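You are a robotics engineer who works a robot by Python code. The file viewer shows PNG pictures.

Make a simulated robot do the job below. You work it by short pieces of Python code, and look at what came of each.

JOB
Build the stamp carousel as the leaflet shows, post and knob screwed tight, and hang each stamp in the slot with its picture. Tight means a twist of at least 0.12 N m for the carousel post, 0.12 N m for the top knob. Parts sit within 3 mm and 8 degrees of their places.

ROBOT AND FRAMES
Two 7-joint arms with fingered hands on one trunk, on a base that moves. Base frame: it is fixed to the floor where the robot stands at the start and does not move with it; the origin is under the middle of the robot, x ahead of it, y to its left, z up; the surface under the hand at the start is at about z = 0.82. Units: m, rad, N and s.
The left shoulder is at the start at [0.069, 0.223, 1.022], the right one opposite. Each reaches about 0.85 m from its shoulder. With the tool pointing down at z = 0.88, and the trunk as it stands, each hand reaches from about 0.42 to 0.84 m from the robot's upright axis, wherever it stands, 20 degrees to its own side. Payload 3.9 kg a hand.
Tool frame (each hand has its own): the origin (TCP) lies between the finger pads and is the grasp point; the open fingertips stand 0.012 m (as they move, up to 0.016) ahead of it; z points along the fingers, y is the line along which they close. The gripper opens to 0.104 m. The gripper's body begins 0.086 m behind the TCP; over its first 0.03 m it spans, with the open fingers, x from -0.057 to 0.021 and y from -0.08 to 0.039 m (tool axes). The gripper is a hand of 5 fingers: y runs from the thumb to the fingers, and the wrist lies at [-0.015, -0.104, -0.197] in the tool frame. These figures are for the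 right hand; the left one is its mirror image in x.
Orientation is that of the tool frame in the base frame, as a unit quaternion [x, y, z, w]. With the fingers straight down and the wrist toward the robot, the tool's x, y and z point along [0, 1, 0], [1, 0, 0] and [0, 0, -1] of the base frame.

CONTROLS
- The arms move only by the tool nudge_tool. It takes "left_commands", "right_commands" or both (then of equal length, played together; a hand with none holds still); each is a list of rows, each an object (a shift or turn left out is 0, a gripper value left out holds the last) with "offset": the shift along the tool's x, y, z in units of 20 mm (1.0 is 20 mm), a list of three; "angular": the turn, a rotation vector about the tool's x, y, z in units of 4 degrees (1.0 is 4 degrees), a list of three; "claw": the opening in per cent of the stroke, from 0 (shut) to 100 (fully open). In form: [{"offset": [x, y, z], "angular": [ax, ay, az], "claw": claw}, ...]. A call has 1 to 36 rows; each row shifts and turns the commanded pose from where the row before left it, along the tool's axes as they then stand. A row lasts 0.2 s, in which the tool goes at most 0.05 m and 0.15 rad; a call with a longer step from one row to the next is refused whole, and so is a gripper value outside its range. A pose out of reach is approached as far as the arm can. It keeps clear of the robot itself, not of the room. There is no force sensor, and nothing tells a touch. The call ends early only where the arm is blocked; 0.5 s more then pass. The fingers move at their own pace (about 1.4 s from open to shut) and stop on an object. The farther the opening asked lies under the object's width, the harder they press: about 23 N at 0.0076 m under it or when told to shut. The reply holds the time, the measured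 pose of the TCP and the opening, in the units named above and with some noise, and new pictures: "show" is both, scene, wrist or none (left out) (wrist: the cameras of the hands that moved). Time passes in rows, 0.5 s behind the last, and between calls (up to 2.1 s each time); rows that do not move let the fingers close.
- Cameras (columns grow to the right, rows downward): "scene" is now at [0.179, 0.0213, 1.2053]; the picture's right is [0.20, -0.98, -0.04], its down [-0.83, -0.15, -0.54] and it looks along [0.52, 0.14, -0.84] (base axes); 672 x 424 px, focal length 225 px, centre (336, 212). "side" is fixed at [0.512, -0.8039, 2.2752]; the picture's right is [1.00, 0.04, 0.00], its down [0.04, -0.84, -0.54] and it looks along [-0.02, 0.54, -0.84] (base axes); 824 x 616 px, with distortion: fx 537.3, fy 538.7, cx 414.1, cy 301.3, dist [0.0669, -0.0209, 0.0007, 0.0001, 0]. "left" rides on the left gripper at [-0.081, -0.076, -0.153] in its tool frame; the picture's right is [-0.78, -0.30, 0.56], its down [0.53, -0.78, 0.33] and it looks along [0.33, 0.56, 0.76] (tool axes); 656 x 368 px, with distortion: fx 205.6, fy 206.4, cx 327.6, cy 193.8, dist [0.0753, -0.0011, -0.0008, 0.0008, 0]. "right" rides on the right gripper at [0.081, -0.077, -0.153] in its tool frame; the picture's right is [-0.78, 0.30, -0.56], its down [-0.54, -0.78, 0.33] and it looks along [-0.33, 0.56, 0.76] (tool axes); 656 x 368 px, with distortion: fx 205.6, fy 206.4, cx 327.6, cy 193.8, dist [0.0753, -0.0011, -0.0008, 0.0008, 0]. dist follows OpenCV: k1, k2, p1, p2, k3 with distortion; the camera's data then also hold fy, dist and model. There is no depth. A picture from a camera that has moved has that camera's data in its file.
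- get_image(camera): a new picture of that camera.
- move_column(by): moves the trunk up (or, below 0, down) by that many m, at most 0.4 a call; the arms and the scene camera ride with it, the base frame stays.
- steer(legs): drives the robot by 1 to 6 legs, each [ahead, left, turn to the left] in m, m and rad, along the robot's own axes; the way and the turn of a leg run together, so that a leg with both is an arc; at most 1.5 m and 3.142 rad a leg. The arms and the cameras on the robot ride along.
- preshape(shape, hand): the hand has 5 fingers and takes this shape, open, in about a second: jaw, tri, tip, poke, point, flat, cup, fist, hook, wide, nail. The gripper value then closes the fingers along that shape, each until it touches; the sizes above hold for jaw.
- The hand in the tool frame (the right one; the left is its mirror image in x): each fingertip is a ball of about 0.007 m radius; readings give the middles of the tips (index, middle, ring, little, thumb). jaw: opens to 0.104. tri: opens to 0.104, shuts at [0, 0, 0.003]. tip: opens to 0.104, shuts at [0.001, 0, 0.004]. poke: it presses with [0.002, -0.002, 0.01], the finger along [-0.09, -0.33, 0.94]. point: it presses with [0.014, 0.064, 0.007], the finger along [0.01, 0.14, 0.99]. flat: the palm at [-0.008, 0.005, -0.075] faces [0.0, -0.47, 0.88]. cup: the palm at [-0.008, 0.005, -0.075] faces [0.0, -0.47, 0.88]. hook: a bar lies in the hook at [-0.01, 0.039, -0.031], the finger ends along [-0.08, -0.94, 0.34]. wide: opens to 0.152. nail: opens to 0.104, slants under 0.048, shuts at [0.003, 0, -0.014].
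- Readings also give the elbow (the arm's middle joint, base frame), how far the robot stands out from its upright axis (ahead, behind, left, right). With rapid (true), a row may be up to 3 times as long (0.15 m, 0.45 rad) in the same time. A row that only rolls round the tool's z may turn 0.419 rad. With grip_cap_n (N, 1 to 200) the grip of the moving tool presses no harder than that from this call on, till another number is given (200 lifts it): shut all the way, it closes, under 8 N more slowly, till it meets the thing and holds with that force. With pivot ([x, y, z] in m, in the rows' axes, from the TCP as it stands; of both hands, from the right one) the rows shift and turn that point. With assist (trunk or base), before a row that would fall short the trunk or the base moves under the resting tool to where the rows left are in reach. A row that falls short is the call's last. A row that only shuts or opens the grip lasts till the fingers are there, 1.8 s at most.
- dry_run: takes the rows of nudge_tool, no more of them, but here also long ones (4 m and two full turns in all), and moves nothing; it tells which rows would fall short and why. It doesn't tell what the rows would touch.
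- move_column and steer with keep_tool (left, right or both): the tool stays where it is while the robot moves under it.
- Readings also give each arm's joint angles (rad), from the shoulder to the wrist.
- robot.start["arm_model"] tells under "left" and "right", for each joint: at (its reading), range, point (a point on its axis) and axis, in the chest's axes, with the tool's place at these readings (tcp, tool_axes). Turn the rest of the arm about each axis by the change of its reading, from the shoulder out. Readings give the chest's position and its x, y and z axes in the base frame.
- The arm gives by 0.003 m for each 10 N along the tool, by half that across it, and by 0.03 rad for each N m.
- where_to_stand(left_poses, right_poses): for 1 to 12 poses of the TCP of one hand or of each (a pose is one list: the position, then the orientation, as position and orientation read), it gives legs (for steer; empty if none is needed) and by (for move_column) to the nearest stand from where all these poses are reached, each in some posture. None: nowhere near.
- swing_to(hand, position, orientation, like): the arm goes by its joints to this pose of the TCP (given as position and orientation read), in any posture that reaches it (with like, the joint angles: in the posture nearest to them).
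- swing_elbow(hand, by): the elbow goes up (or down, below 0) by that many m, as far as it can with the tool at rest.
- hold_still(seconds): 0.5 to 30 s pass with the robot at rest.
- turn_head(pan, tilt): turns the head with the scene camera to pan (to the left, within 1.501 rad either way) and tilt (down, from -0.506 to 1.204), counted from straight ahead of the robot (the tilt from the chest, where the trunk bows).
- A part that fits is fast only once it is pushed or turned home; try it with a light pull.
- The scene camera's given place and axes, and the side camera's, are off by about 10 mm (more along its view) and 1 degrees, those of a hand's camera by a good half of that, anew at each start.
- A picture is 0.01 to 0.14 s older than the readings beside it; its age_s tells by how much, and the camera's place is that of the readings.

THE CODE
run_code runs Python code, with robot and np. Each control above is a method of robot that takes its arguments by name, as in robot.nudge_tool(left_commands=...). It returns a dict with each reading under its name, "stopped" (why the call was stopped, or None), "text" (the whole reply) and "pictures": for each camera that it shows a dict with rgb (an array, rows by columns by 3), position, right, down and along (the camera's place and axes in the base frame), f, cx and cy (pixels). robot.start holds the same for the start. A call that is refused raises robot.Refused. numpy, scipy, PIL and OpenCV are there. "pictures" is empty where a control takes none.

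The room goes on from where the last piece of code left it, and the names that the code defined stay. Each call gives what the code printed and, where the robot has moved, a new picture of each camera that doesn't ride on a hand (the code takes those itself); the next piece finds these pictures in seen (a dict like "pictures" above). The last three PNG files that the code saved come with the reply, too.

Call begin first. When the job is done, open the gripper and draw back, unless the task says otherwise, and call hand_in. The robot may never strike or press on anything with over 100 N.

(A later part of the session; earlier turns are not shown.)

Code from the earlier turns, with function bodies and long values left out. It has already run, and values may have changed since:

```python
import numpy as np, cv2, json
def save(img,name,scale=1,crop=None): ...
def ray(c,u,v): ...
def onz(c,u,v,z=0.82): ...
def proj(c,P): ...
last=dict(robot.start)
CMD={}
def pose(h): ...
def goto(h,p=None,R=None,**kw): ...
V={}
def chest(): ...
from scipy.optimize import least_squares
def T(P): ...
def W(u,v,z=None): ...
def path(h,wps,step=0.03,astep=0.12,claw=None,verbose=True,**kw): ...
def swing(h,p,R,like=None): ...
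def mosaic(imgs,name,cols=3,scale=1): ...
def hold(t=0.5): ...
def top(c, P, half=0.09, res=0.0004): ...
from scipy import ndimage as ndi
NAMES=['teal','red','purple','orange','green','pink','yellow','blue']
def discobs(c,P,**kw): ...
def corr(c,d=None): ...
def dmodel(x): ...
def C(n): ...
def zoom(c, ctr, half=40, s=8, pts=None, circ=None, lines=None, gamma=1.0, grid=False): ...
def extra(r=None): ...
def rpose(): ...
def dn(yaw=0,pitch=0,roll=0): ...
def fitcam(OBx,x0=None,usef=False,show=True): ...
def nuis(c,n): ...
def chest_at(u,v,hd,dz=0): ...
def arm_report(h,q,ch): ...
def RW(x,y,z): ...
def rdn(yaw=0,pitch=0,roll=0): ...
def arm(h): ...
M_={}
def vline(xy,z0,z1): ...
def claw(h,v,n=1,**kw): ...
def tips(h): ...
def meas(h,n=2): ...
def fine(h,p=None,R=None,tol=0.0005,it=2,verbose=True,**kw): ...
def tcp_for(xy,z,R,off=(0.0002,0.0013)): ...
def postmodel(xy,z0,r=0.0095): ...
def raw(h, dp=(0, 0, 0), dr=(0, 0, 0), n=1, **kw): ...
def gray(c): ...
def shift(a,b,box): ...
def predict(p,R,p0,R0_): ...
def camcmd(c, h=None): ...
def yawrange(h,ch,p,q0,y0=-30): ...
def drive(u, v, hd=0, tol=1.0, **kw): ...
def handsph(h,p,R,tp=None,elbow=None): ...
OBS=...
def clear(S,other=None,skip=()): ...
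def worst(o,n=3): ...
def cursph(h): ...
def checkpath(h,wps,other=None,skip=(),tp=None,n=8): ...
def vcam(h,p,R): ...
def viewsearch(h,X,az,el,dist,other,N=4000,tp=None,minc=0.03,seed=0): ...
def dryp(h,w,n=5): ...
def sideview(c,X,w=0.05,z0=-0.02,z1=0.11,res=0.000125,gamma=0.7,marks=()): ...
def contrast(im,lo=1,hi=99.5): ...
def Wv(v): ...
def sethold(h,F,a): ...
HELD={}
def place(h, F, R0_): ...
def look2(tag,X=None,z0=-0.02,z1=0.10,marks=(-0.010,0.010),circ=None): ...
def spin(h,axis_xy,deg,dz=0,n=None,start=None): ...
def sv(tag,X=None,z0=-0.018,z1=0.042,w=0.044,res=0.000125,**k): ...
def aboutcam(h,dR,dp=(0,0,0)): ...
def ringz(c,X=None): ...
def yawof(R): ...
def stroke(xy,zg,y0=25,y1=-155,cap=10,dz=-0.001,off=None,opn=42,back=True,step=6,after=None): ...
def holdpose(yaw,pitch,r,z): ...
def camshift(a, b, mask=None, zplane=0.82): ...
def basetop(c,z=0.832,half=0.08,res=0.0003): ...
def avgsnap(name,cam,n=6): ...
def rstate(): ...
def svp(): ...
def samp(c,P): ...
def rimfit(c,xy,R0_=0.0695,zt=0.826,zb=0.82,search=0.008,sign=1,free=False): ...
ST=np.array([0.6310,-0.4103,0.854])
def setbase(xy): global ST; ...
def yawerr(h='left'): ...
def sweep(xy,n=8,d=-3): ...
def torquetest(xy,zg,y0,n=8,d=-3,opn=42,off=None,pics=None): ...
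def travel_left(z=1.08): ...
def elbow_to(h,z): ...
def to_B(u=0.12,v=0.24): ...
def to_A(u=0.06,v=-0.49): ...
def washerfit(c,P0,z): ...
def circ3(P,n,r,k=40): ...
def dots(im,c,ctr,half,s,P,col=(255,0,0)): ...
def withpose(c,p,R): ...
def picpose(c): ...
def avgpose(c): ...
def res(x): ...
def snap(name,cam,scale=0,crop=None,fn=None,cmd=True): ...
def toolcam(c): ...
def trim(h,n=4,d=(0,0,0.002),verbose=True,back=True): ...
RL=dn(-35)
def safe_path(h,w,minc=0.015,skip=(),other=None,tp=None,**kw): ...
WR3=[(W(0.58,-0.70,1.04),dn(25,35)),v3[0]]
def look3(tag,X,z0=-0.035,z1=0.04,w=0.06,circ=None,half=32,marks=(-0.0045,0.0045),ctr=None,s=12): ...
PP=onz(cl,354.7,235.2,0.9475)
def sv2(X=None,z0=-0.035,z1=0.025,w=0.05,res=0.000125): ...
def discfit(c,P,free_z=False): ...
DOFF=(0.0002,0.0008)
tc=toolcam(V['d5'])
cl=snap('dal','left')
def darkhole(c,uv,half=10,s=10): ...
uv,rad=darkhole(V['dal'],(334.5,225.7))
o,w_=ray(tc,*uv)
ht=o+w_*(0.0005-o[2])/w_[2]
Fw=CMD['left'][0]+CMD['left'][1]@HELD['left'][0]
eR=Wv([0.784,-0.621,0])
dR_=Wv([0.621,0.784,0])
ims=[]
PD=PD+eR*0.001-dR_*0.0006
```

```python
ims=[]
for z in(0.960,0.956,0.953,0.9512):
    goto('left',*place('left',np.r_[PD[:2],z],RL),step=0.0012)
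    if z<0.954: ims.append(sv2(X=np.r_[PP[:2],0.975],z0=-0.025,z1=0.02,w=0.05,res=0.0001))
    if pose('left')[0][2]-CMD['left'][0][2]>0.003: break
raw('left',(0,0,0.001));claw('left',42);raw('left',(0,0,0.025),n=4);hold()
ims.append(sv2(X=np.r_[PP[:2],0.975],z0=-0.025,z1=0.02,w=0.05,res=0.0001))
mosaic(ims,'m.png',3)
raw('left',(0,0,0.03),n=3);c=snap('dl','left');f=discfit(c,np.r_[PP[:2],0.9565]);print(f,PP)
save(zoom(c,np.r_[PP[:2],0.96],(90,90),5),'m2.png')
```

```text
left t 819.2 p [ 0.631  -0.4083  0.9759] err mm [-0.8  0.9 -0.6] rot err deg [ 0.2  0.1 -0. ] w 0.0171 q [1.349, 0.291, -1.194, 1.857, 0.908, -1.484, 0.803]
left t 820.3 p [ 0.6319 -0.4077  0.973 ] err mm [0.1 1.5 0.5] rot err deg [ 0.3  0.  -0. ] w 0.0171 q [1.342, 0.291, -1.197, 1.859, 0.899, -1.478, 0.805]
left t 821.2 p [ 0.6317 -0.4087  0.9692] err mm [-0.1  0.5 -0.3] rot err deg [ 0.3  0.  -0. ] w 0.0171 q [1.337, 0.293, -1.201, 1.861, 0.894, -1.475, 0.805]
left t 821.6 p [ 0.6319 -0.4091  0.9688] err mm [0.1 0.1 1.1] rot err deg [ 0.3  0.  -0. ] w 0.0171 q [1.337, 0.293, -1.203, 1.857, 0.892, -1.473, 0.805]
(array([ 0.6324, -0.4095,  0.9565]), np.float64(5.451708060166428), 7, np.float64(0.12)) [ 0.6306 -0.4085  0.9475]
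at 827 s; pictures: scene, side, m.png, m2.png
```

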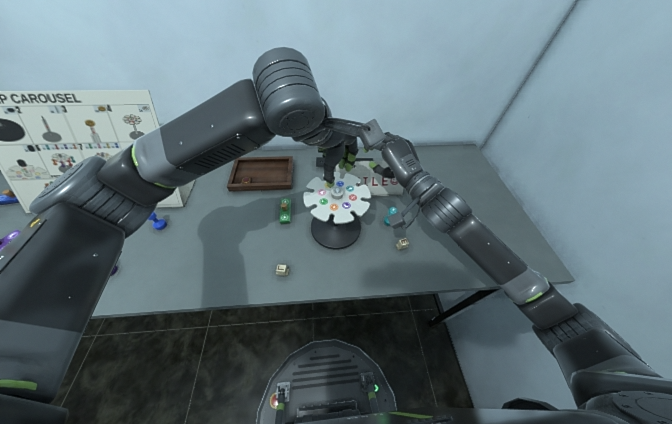

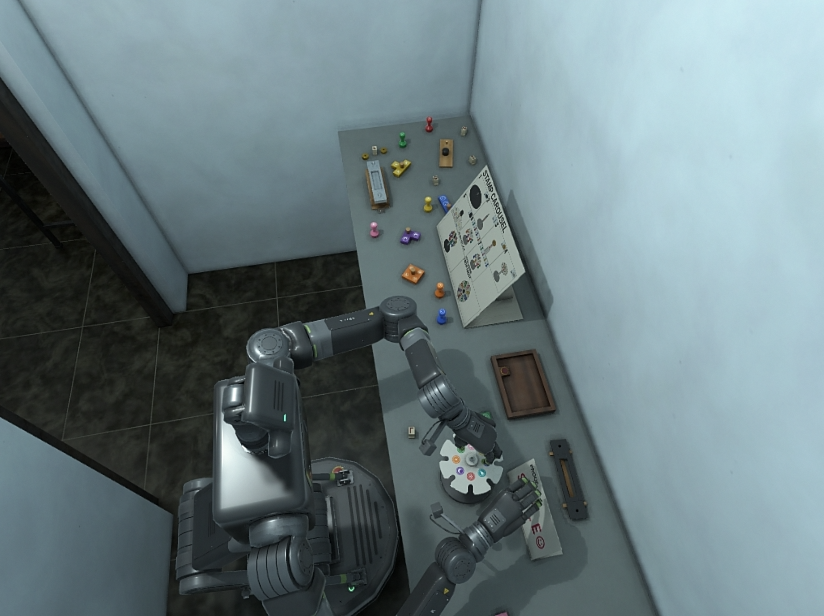

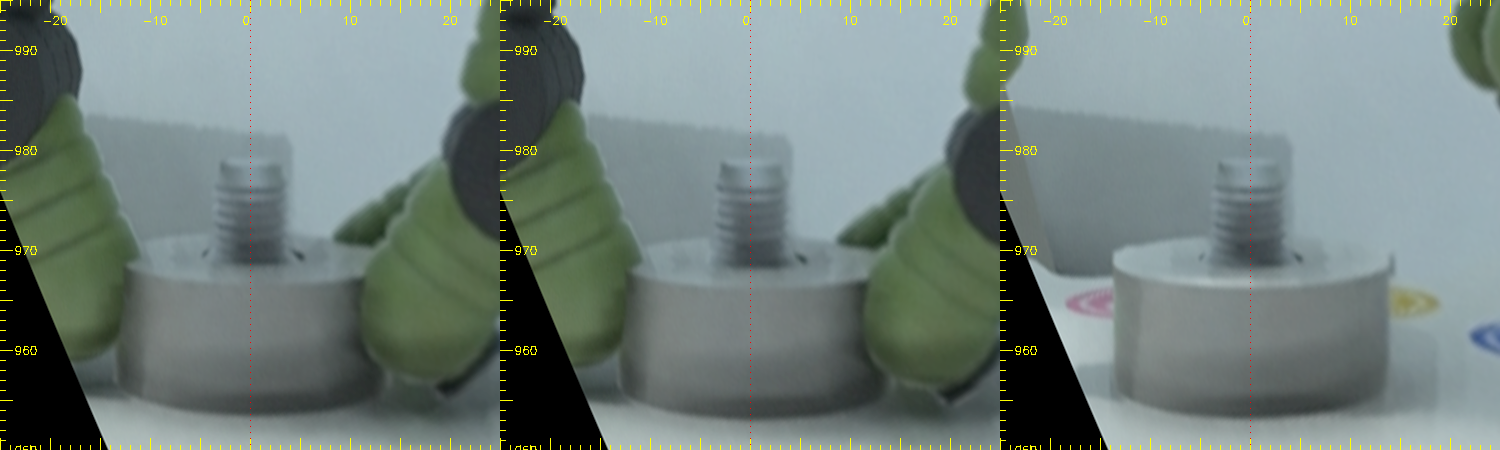

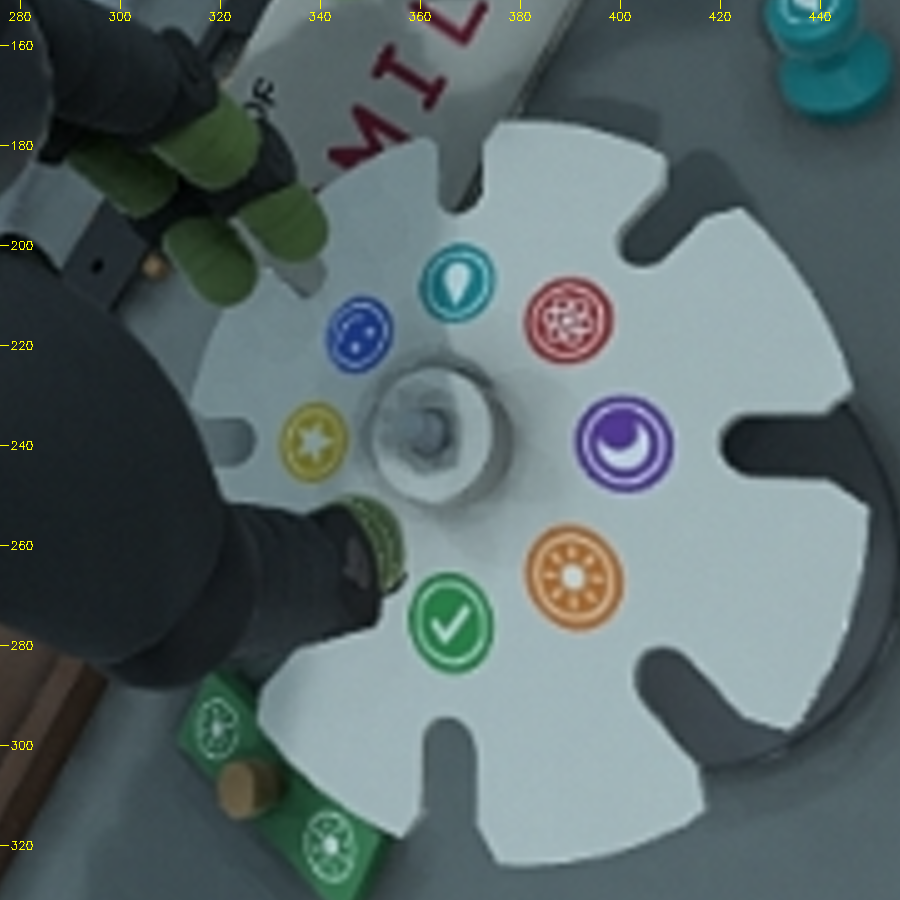

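```python
OBS.pop('disc',None)
def setbase(xy):
    global ST
    ST=np.array([xy[0],xy[1],0.854]);t=T(ST);OBS['base']=(t[0],t[1],0.07,0.838);OBS['stud']=(t[0],t[1],0.014,0.99);OBS['wheel']=(t[0],t[1],0.081,0.958)
setbase([0.6313,-0.4088])
safe_path('left',[(W(0.52,-0.42,1.07),dn(-25)),(RW(0.46,0.20,1.08),rdn(0))],step=0.025,astep=0.08);elbow_to('left',1.11)
RTRAV=lambda:(RW(0.44,-0.26,1.09),rdn(10,10))
safe_path('right',[WR3[0],RTRAV()],step=0.022,astep=0.08);arm('right')
to_B()
KP=M_['knobtop'].copy();Rk=dn(0);claw('left',42)
safe_path('left',[(W(0.66,0.58,1.0),dn(0)),(np.r_[KP[:2],0.93],Rk),(np.r_[KP[:2],0.868],Rk)],step=0.02);arm('left');trim('left')
c=snap('k1','left')
save(zoom(c,KP,(40,40),11,gamma=0.6,circ=[(np.r_[KP[:2],0.843],0.013),(np.r_[KP[:2],0.8275],0.013)]),'m.png')
```

```text
check left [('stud', 0.028), ('wheel', 0.059), ('other', 0.073), ('card1', 0.125)] ik 0.0 q [ 1.44  0.85 -0.89  2.09  1.12 -1.8   1.01]
every row is in reach
left t 830.3 p [ 0.5733 -0.1554  1.0806] err mm [1.  2.4 0.6] rot err deg [ 0.1  0.1 -0.3] w 0.0417 q [1.454, 0.852, -0.906, 2.087, 1.122, -1.799, 1.004]
left elbow [ 0.314 -0.03   1.126] out [0.587, 0.384, 0.535, 0.517]
check right [('wheel', 0.043), ('card2', 0.047), ('card1', 0.065), ('card3', 0.077)] ik 0.0 q [ 1.26  1.16 -0.7   2.24  1.19 -1.51  0.76]
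every row is in reach
right t 833.4 p [ 0.6608 -0.61    1.0891] err mm [-1.4 -0.6 -0.9] rot err deg [-0.1  0.2 -0.3] w 0.0261 q [1.251, 1.164, -0.698, 2.246, 1.185, -1.504, 0.764]
right elbow [ 0.224 -1.011  1.119] out [0.524, 0.383, 0.535, 0.596]
robot [0.0611 0.2086] hd -0.71 None [] [0.524, 0.383, 0.533, 0.597] w 0.0417 0.0261
robot [0.116  0.2379] hd -0.48 None [] [0.524, 0.383, 0.535, 0.596] w 0.0417 0.0261
check left [('table', 0.035), ('wall', 0.077), ('leaflet', 0.176), ('other', 0.269)] ik 0.0001 q [ 1.1   0.91 -0.95  1.17  1.09 -0.98  0.2 ]
every row is in reach
left t 846.6 p [0.5696 0.8169 0.8679] err mm [-0.4  2.6 -0.1] rot err deg [ 0.3 -0.2  0. ] w 0.0417 q [1.098, 0.915, -0.922, 1.197, 1.068, -1.007, 0.209]
left elbow [0.336 0.709 1.052] out [0.688, 0.386, 0.548, 0.595]
trim left [-1.1  2.6  0.8] [ 0.29 -0.17  0.03]
at 849 s; pictures: scene, side, m.png
```

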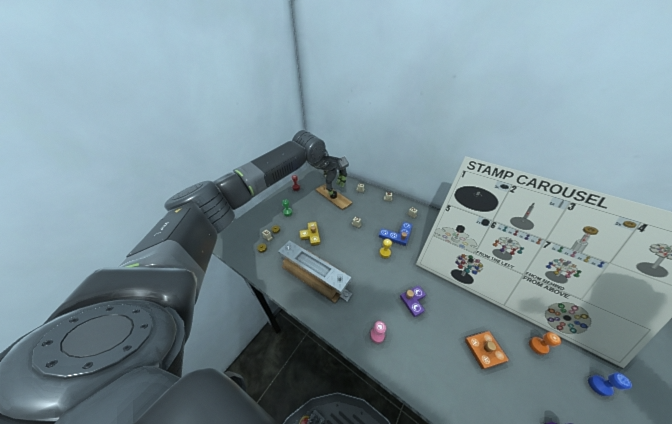

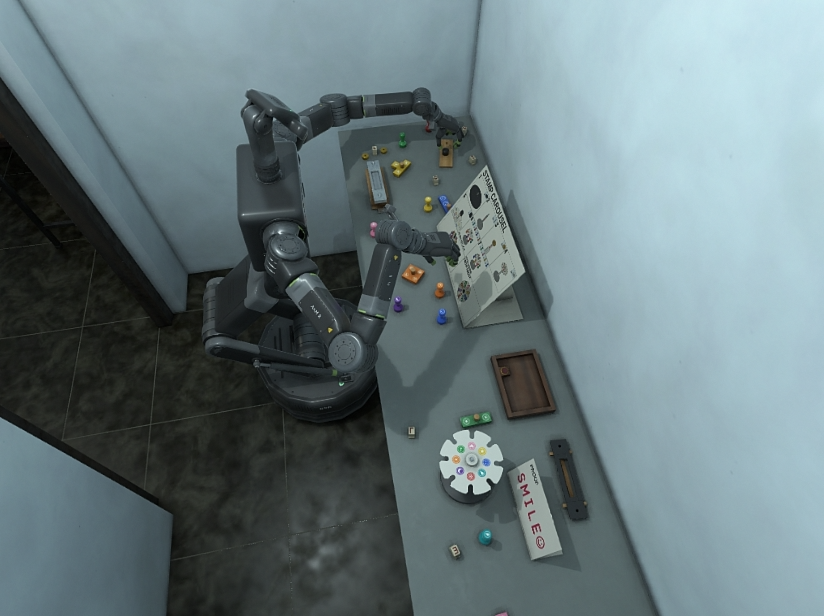

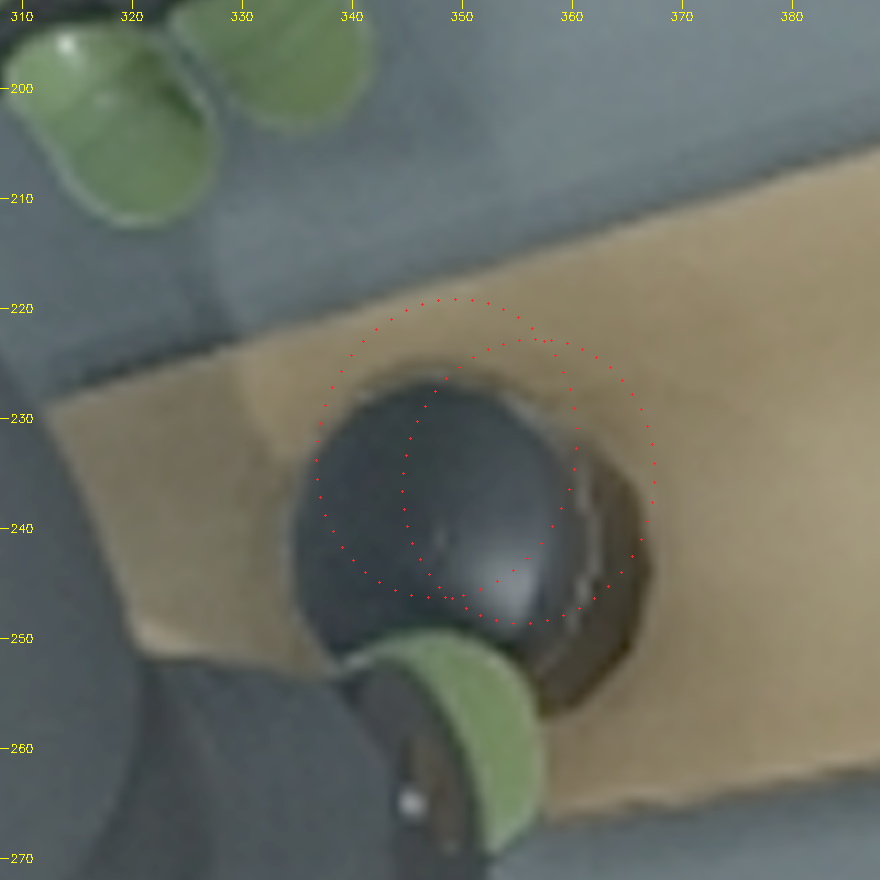

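```python
print('far edge',onz(c,330,222.8,0.827),onz(c,385,206.2,0.827),'near',onz(c,365,265.8,0.827),onz(c,386,262.3,0.827))
Pc=np.array([0.585,0.80,0.827])
def topg(c,P,half=0.09,res=0.0003):
    im=top(c,P,half,res).copy();n=im.shape[0]
    for k in np.arange(-0.08,0.081,0.02):
        i=int(round((half+k)/res));im[i,::8]=(255,0,0);im[::8,i]=(255,0,0)
    return im
mosaic([topg(C('p2'),Pc),topg(C('w1'),Pc),topg(c,Pc)],'m.png',3)
```

```text
far edge [0.5916 0.8438 0.827 ] [0.591  0.7783 0.827 ] near [0.5401 0.8099 0.827 ] [0.5401 0.7893 0.827 ]
at 849 s; pictures: m.png
```

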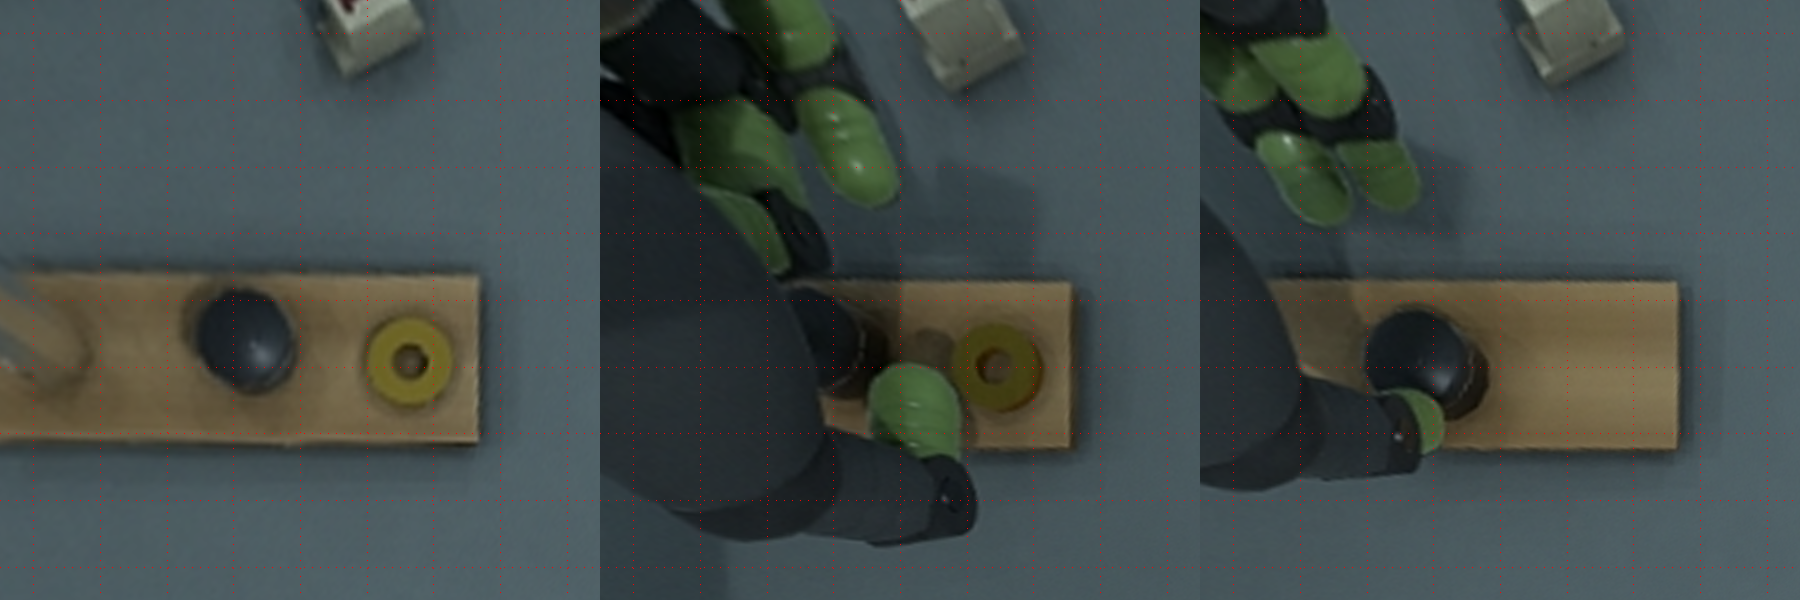

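```python
k1=onz(c,355.7,243.9,0.8275);k2=onz(c,347.3,240.2,0.843);print(k1,k2)
KP=np.r_[(k1[:2]+k2[:2])/2,0.843]
goto('left',tcp_for(KP,0.852,Rk,DOFF),Rk,step=0.005,verbose=False)
goto('left',tcp_for(KP,0.841,Rk,DOFF),Rk,step=0.004);hold()
c=snap('k2','left')
save(zoom(c,KP,(40,40),11,gamma=0.6,circ=[(np.r_[KP[:2],0.843],0.013),(np.r_[KP[:2],0.8275],0.013)]),'m.png')
```

```text
[0.5617 0.8156 0.8275] [0.5629 0.8163 0.843 ]
left t 851.7 p [0.5624 0.8158 0.8406] err mm [ 0.8  0.2 -0.4] rot err deg [-0.3  0.4  0. ] w 0.0417 q [1.044, 0.915, -0.918, 1.196, 1.065, -0.962, 0.213]
at 852 s; pictures: scene, side, m.png
```

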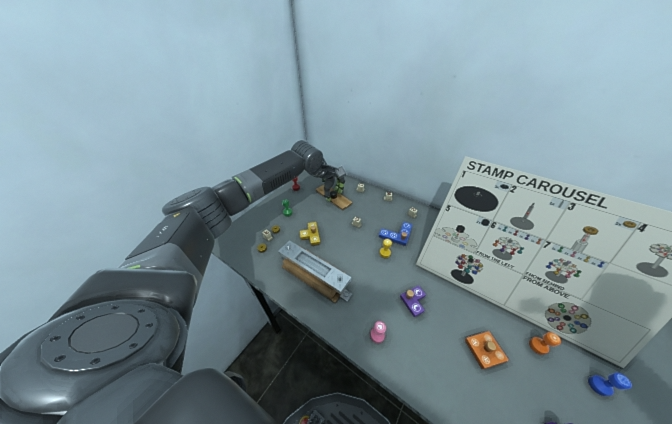

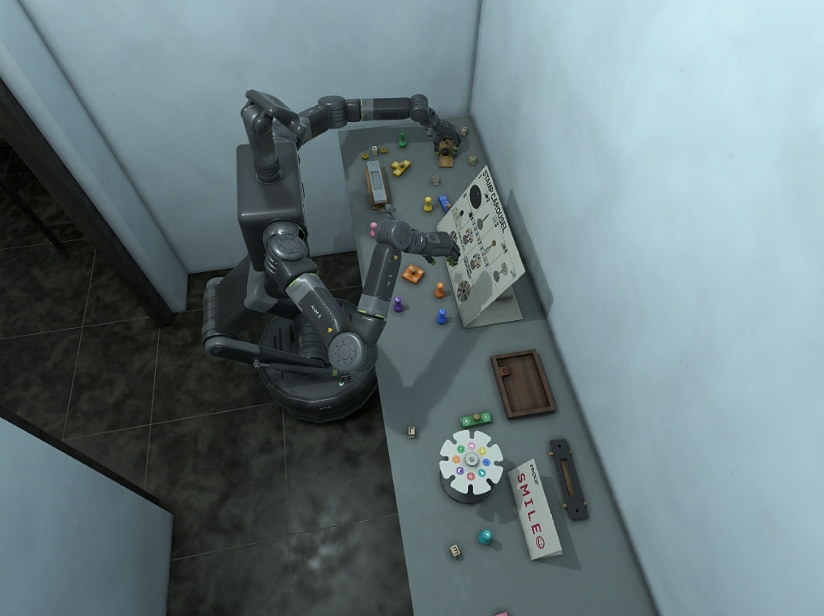

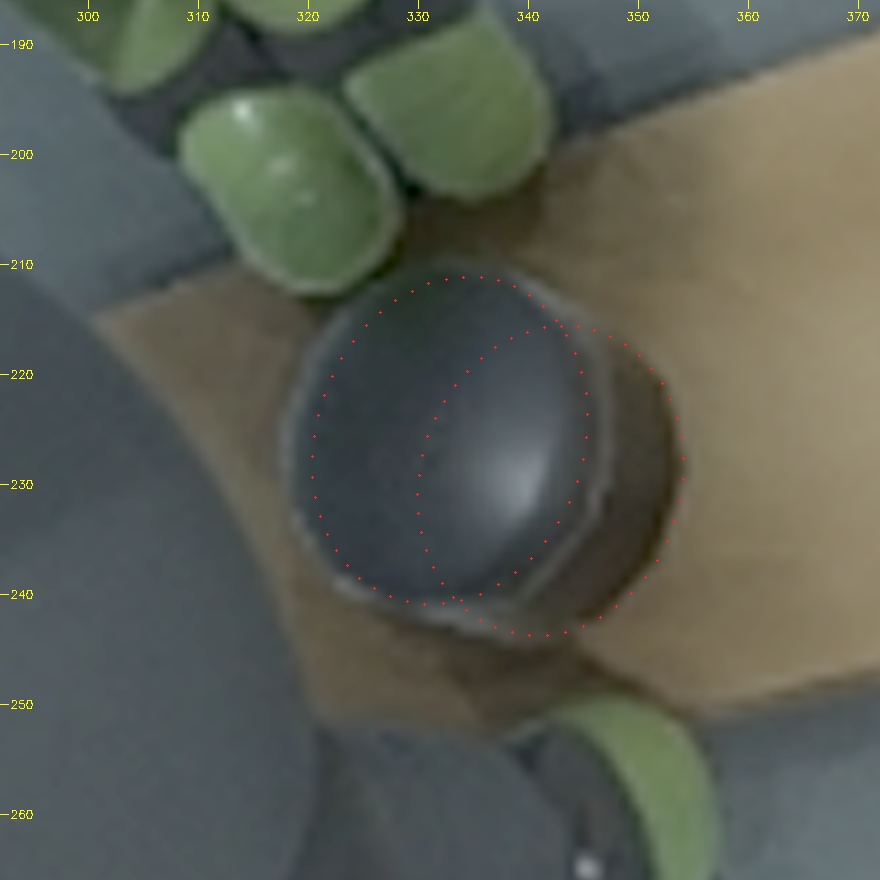

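```python
goto('left',tcp_for(KP,0.839,Rk,DOFF),Rk,step=0.002)
claw('left',0,grip_cap_n=5);hold(0.5);claw('left',0,grip_cap_n=9);print(last['left_gripper_width'],(tips('left')[[0,1,4]]*1000).round(1).tolist())
c1=snap('k3','left');raw('left',(0,0,0.024),n=4);hold(1);print(last['left_gripper_width'],(tips('left')[[0,1,4]]*1000).round(1).tolist());c2=snap('k4','left')
if last['left_gripper_width']>0.014:
    p,R=CMD['left'];goto('left',np.r_[p[:2],0.93],R,step=0.012,verbose=False)
    path('left',[(W(0.66,0.56,1.04),dn(5)),(RW(0.46,0.20,1.08),rdn(0))],step=0.02,astep=0.06);arm('left')
    to_A()
c3=snap('k5','left')
mosaic([zoom(k,(335,228),(32,32),10,gamma=0.6) for k in(c1,c2,c3)],'m.png',3)
```

```text
left t 852.8 p [0.5612 0.8145 0.8394] err mm [-0.4 -1.1  0.4] rot err deg [-0.1  0.1  0. ] w 0.0418 q [1.051, 0.92, -0.946, 1.196, 1.073, -0.944, 0.22]
0.0269 [[-8.5, 23.8, 4.1], [8.2, 14.6, 3.0], [-0.2, -22.8, 2.5]]
0.0233 [[-8.1, 20.2, 2.6], [9.0, 14.1, 4.6], [0.1, -18.5, 2.3]]
left t 863.6 p [0.4599 0.5583 1.0809] err mm [0.7 0.8 0.9] rot err deg [-0.3  0.4 -0.2] w 0.0193 q [1.485, 0.852, -0.925, 2.082, 1.143, -1.799, 1.019]
left elbow [0.378 0.695 1.13 ] out [0.512, 0.386, 0.535, 0.596]
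robot [0.0483 0.1392] hd -0.99 None [] [0.512, 0.387, 0.534, 0.597] w 0.0203 0.0261
robot [ 0.0635 -0.4447] hd -0.42 None [] [0.512, 0.386, 0.537, 0.594] w 0.0198 0.0261
robot [ 0.0608 -0.4903] hd -0.25 None [] [0.512, 0.386, 0.534, 0.597] w 0.0198 0.0261
at 872 s; pictures: scene, side, m.png
```

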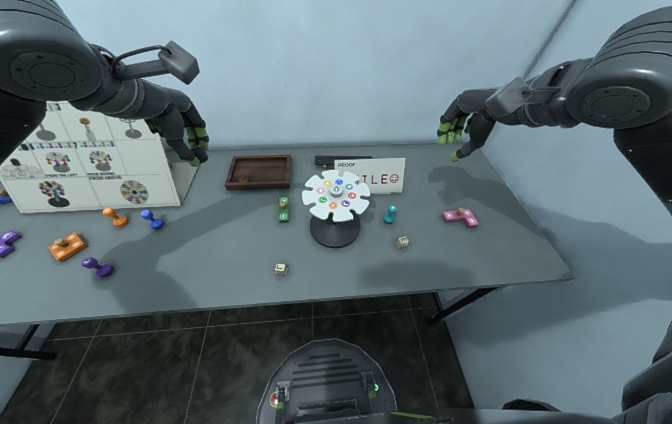

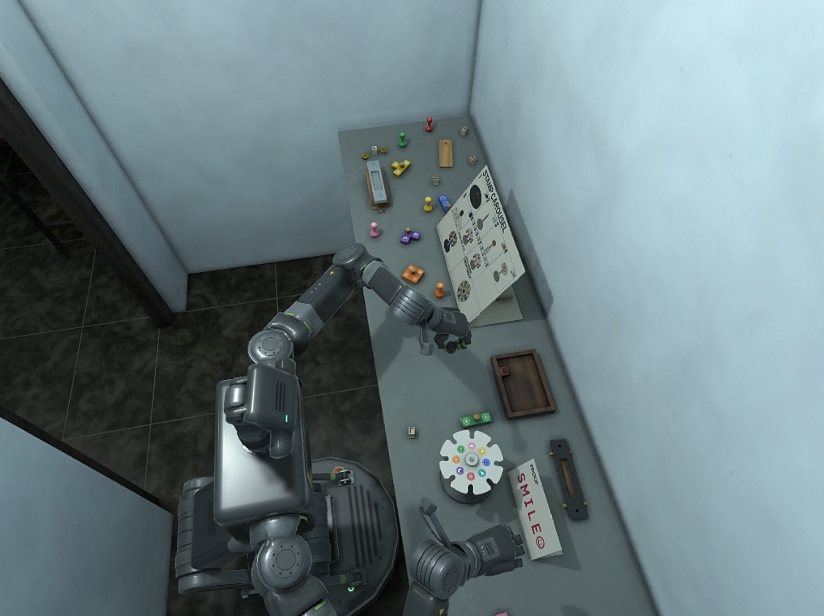

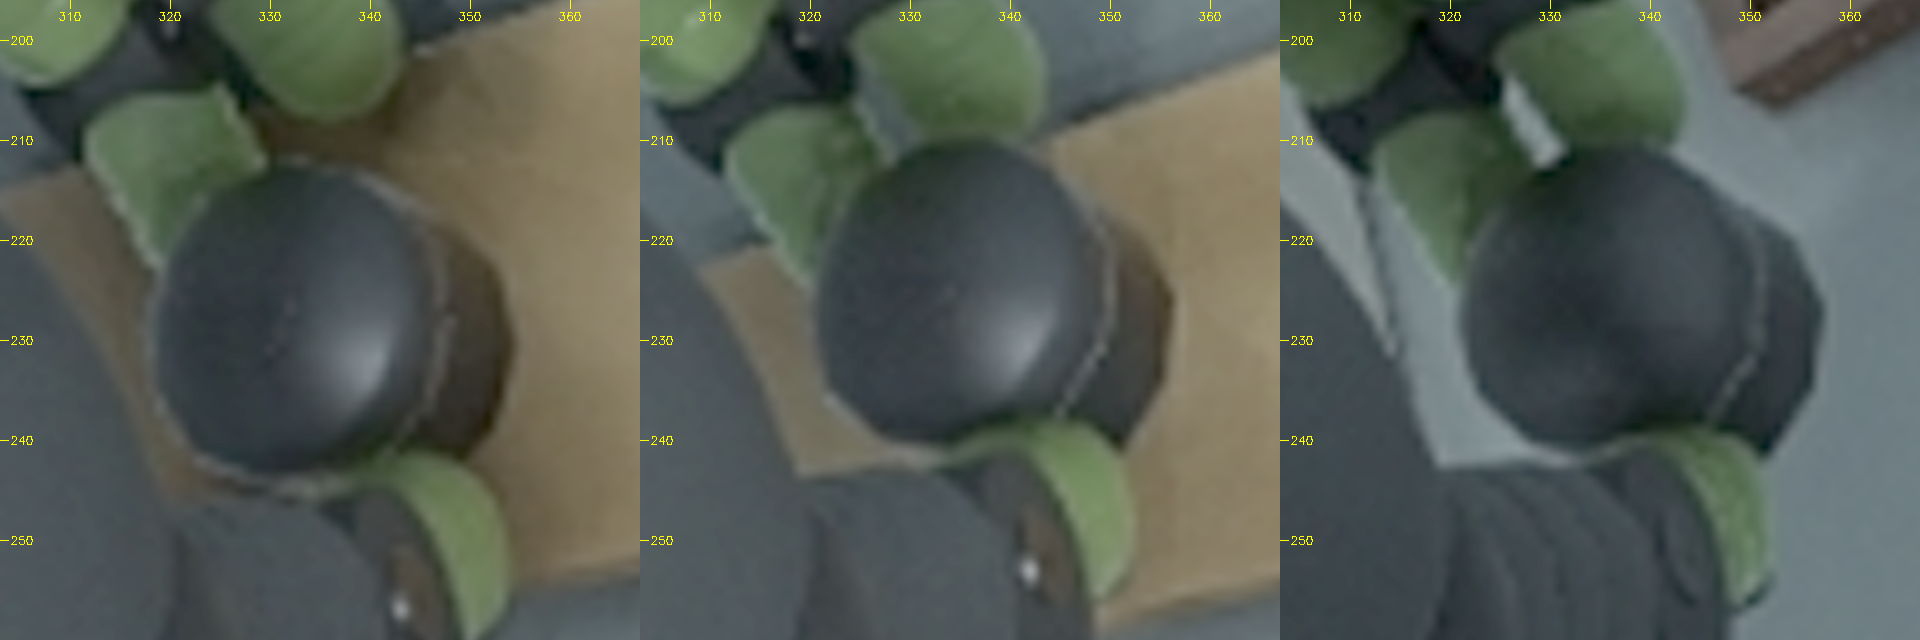

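```python
print((tips('left')[[0,1,4]]*1000).round(1).tolist())
safe_path('right',WR3,step=0.022,astep=0.08);trim('right')
RL=dn(-35);PL=tcp_for(ST,1.001,RL,(-0.003,0.0))
safe_path('left',[(np.r_[ST[:2],1.06]+Wv([0,0.05,0]),RL),(PL+[0,0,0.03],RL),(PL,RL)],skip=('stud',),step=0.018,astep=0.06);trim('left')
cr,cl=look3('ka',np.r_[ST[:2],0.975],z0=-0.02,z1=0.045,marks=(-0.013,0.013),ctr=(345,230),half=34,s=11)
f=discfit(cl,np.r_[ST[:2],0.957]);print(f,ST)
```

```text
[[-7.8, 17.2, 2.5], [8.7, 12.9, 3.9], [0.5, -19.3, 3.3]]
check right [('wheel', 0.035), ('card2', 0.039), ('card1', 0.053), ('card3', 0.076)] ik 0.0 q [ 0.43  0.75 -0.53  2.03 -0.01 -0.32  0.8 ]
every row is in reach
right t 875.0 p [ 0.748  -0.4713  0.9848] err mm [0.4 3.7 0.9] rot err deg [-0.2 -0.1  0.1] w 0.0261 q [0.436, 0.74, -0.527, 2.028, 0.016, -0.333, 0.764]
trim right [-0.5  3.4  1. ] [-0.32 -0.05 -0.04]
check left [('wheel', 0.032), ('other', 0.06), ('card1', 0.111), ('card2', 0.14)] ik 0.0001 q [ 1.41  0.3  -1.17  1.86  0.97 -1.51  0.81]
every row is in reach
left t 882.7 p [ 0.633  -0.4056  1.0006] err mm [ 0.6  0.4 -0.4] rot err deg [-0.  -0.2  0.1] w 0.0197 q [1.405, 0.3, -1.157, 1.861, 0.967, -1.52, 0.805]
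trim left [-0.2  1.3 -0.5] [-0.05 -0.06  0.04]
e right cam [ 0.7761 -0.6306] left cam az -172.0
(array([ 0.6462, -0.4214,  0.957 ]), np.float64(4.924689720640022), 5, np.float64(26.15)) [ 0.6313 -0.4088  0.854 ]
at 885 s; pictures: scene, side, m.png
```

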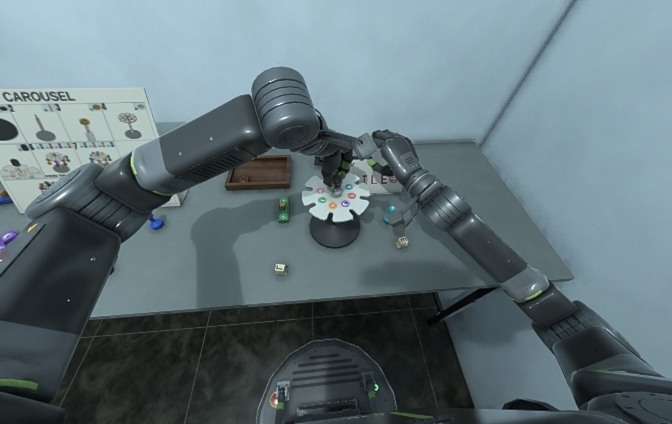

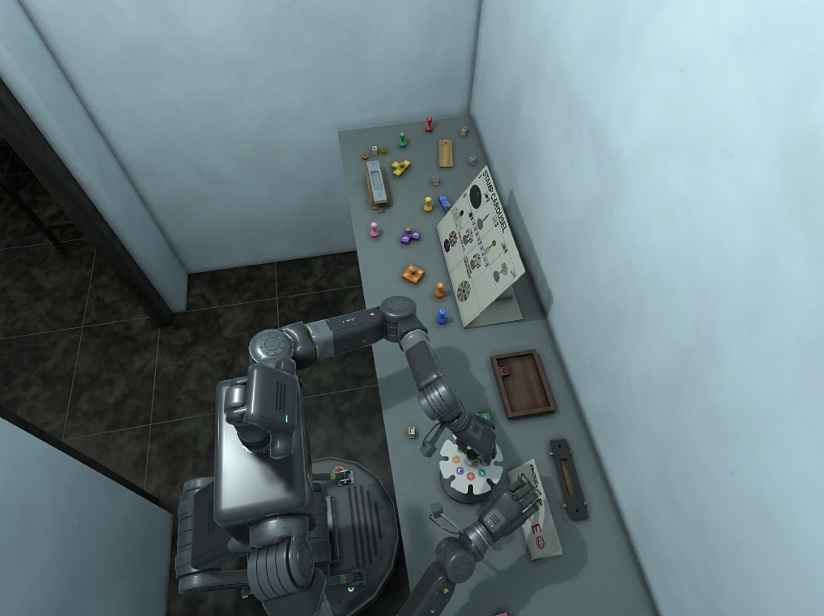

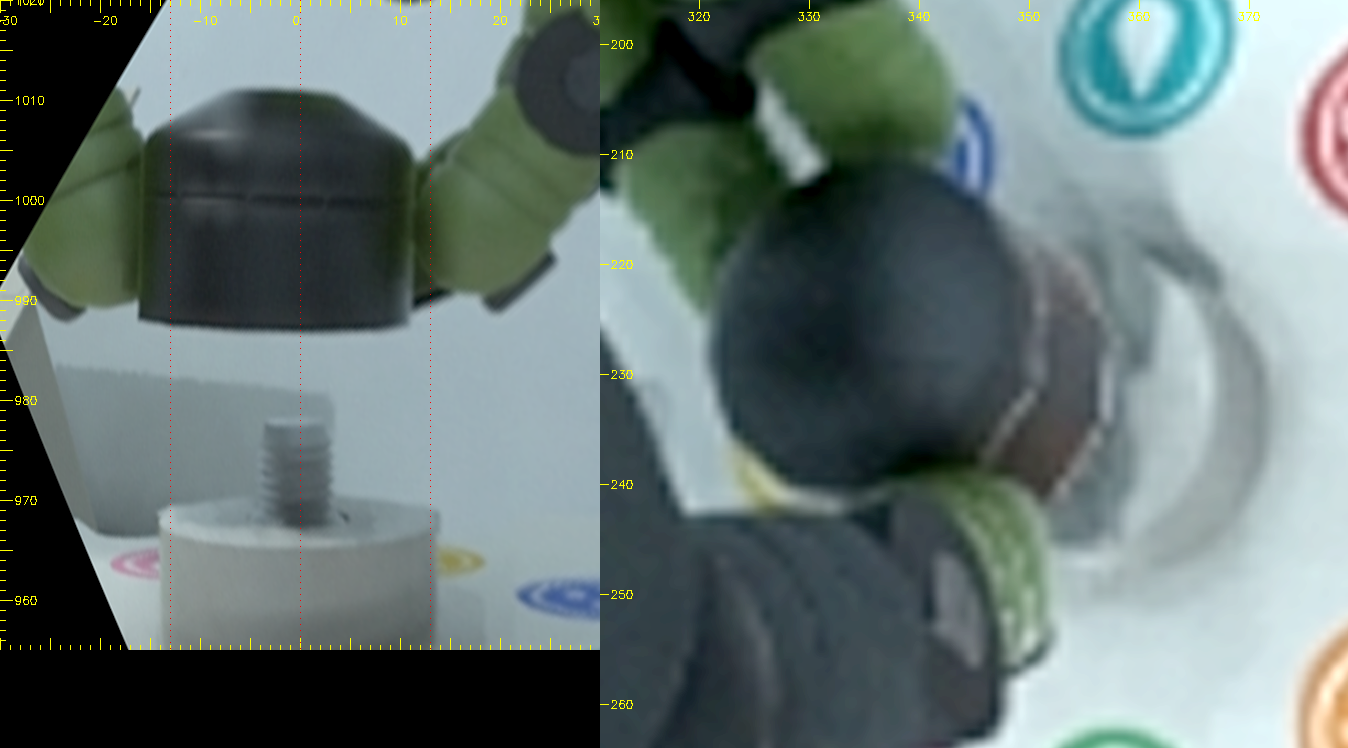

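```python
def discfit(c,P,free_z=False,verbose=False):
    d=discobs(c,P);P=np.array(P,float)
    X={n:onz(c,*uv,P[2]) for n,uv in d.items()}
    d={n:uv for n,uv in d.items() if abs(np.linalg.norm(X[n][:2]-P[:2])-0.0369)<0.007}
    an={n:np.arctan2(X[n][1]-P[1],X[n][0]-P[0])+NAMES.index(n)*np.pi/4 for n in d}
    a0=max(an.values(),key=lambda a:sum(np.cos(a-b)>0.98 for b in an.values()));d={n:uv for n,uv in d.items() if np.cos(an[n]-a0)>0.96}
    def res(x):
        M=dmodel(np.r_[x[0],x[1],x[3] if free_z else P[2],0.0369,x[2]]);return np.concatenate([proj(c,M[n])-uv for n,uv in d.items()]+[[(x[3]-P[2])*1e-3]])
    s=least_squares(res,np.r_[P[:2],a0,P[2]],loss='soft_l1',f_scale=0.2,x_scale=[0.001,0.001,0.02,0.001])
    return np.r_[s.x[:2],s.x[3] if free_z else P[2]],(s.x[2]+np.pi)%(2*np.pi)-np.pi,list(d),np.abs(s.fun).max().round(2)
f=discfit(cl,np.r_[ST[:2],0.957]);print(f)
p0,R0k=CMD['left']
safe_path('left',spin('left',p0,-90,0,12),skip=('stud',),astep=0.14)
cr2,cl2=look3('kb',np.r_[ST[:2],0.975],z0=-0.02,z1=0.045,marks=(-0.013,0.013),ctr=(345,230),half=34,s=11)
print(discfit(cl2,np.r_[ST[:2],0.957]))
print('tcp along e',(p0-ST)@eR*1000,'depth',(p0-ST)@dR_*1000)
```

```text
(array([ 0.6321, -0.409 ,  0.957 ]), np.float64(-0.8302186945327139), ['red', 'green', 'purple', 'orange'], np.float64(0.09))
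check left [('wheel', 0.032), ('other', 0.047), ('card1', 0.111), ('card2', 0.14)] ik 0.0001 q [ 1.42  0.13 -1.04  1.21  1.79 -1.68 -1.07]
every row is in reach
left t 887.8 p [ 0.632  -0.4054  1.0017] err mm [-0.4  0.6  0.7] rot err deg [-0.   0.4 -0.3] w 0.0197 q [1.426, 0.129, -1.033, 1.211, 1.785, -1.688, -1.072]
e right cam [ 0.7761 -0.6306] left cam az 98.0
(array([ 0.6312, -0.4089,  0.957 ]), np.float64(-0.8296896612291782), ['pink', 'green', 'purple', 'orange'], np.float64(0.13))
tcp along e -0.17702848021275153 depth 2.9952185090896744
at 888 s; pictures: scene, side, m.png
```

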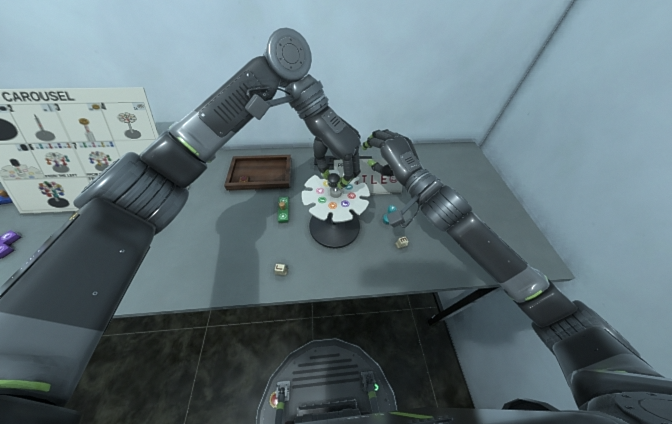

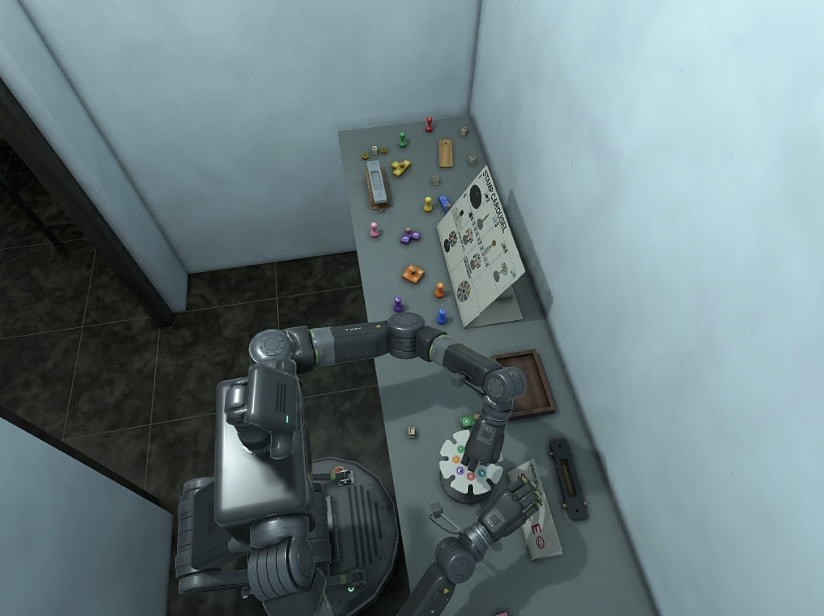

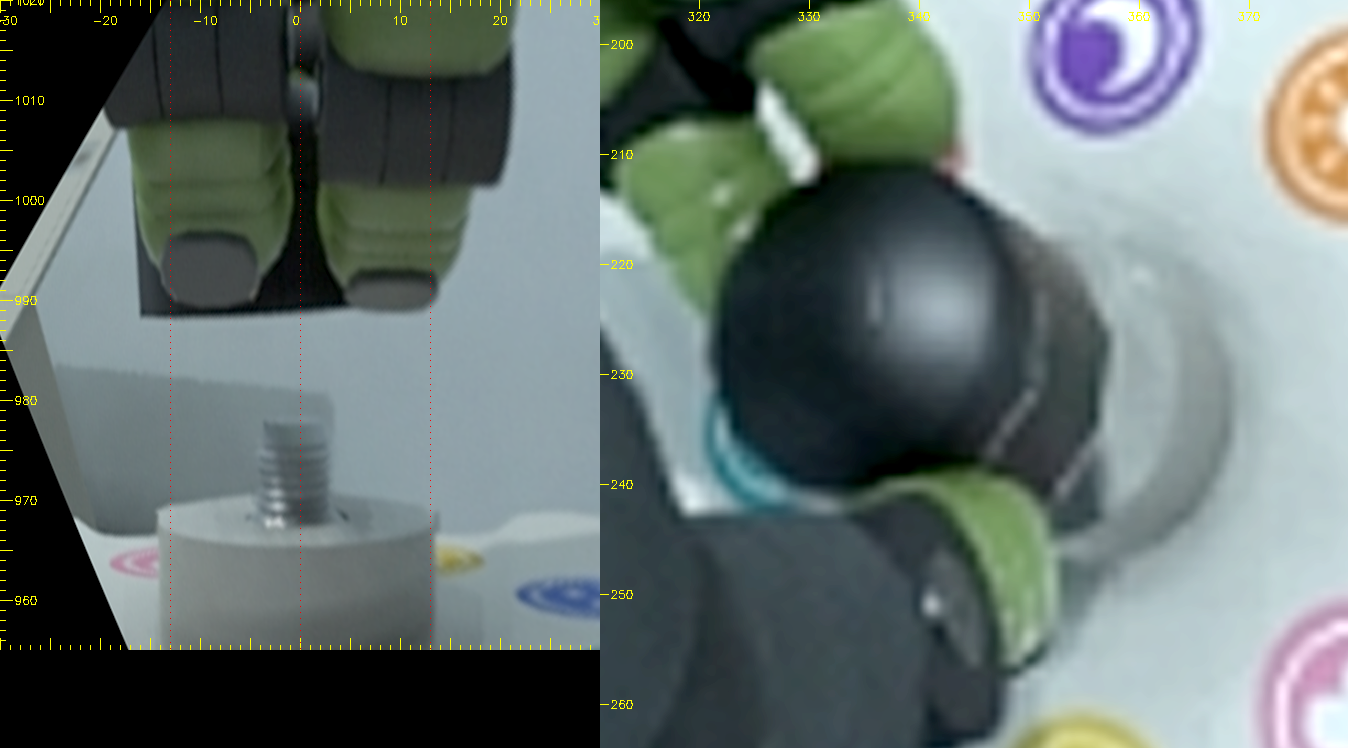

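```python
setbase([0.6316,-0.4089])
a_=np.array([-0.045,0.023,-1.]);HELD['left']=(np.array([-0.0018,-0.0020,0.0117]),a_/np.linalg.norm(a_))
w=[place('left',np.r_[ST[:2],0.987],dn(y)) for y in np.linspace(-120,-10,16)]
safe_path('left',w,skip=('stud',),astep=0.14);trim('left')
goto('left',*place('left',np.r_[ST[:2],0.982],dn(-10)),step=0.003);hold()
cr,cl=look3('kc',np.r_[ST[:2],0.975],z0=-0.02,z1=0.04,marks=(-0.0135,0.0135),ctr=(345,230),half=30,s=11,circ=[(np.r_[ST[:2],0.982],0.0135),(np.r_[ST[:2],0.957],0.014)])
print(discfit(cl,np.r_[ST[:2],0.957]),last['left_gripper_width'])
```

```text
check left [('wheel', 0.029), ('other', 0.041), ('card1', 0.108), ('card2', 0.137)] ik 0.0 q [ 1.41  0.23 -1.19  1.89  0.79 -1.74  1.26]
every row is in reach
left t 891.5 p [ 0.6331 -0.4065  0.9985] err mm [-0.1 -0.  -0.2] rot err deg [-0.1  0.  -0.1] w 0.019 q [1.445, 0.232, -1.23, 1.885, 0.82, -1.719, 1.292]
trim left [-0.5  0.2 -0. ] [ 0.    0.11 -0.17]
left t 895.3 p [ 0.6329 -0.4068  0.9937] err mm [-0.3 -0.3  0. ] rot err deg [-0.1  0.1 -0.2] w 0.019 q [1.435, 0.232, -1.236, 1.887, 0.812, -1.714, 1.29]
e right cam [ 0.7746 -0.6325] left cam az -150.0
(array([ 0.6316, -0.4085,  0.957 ]), np.float64(-0.8244997993031205), ['red', 'purple', 'orange'], np.float64(0.08)) 0.019
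at 896 s; pictures: scene, side, m.png
```

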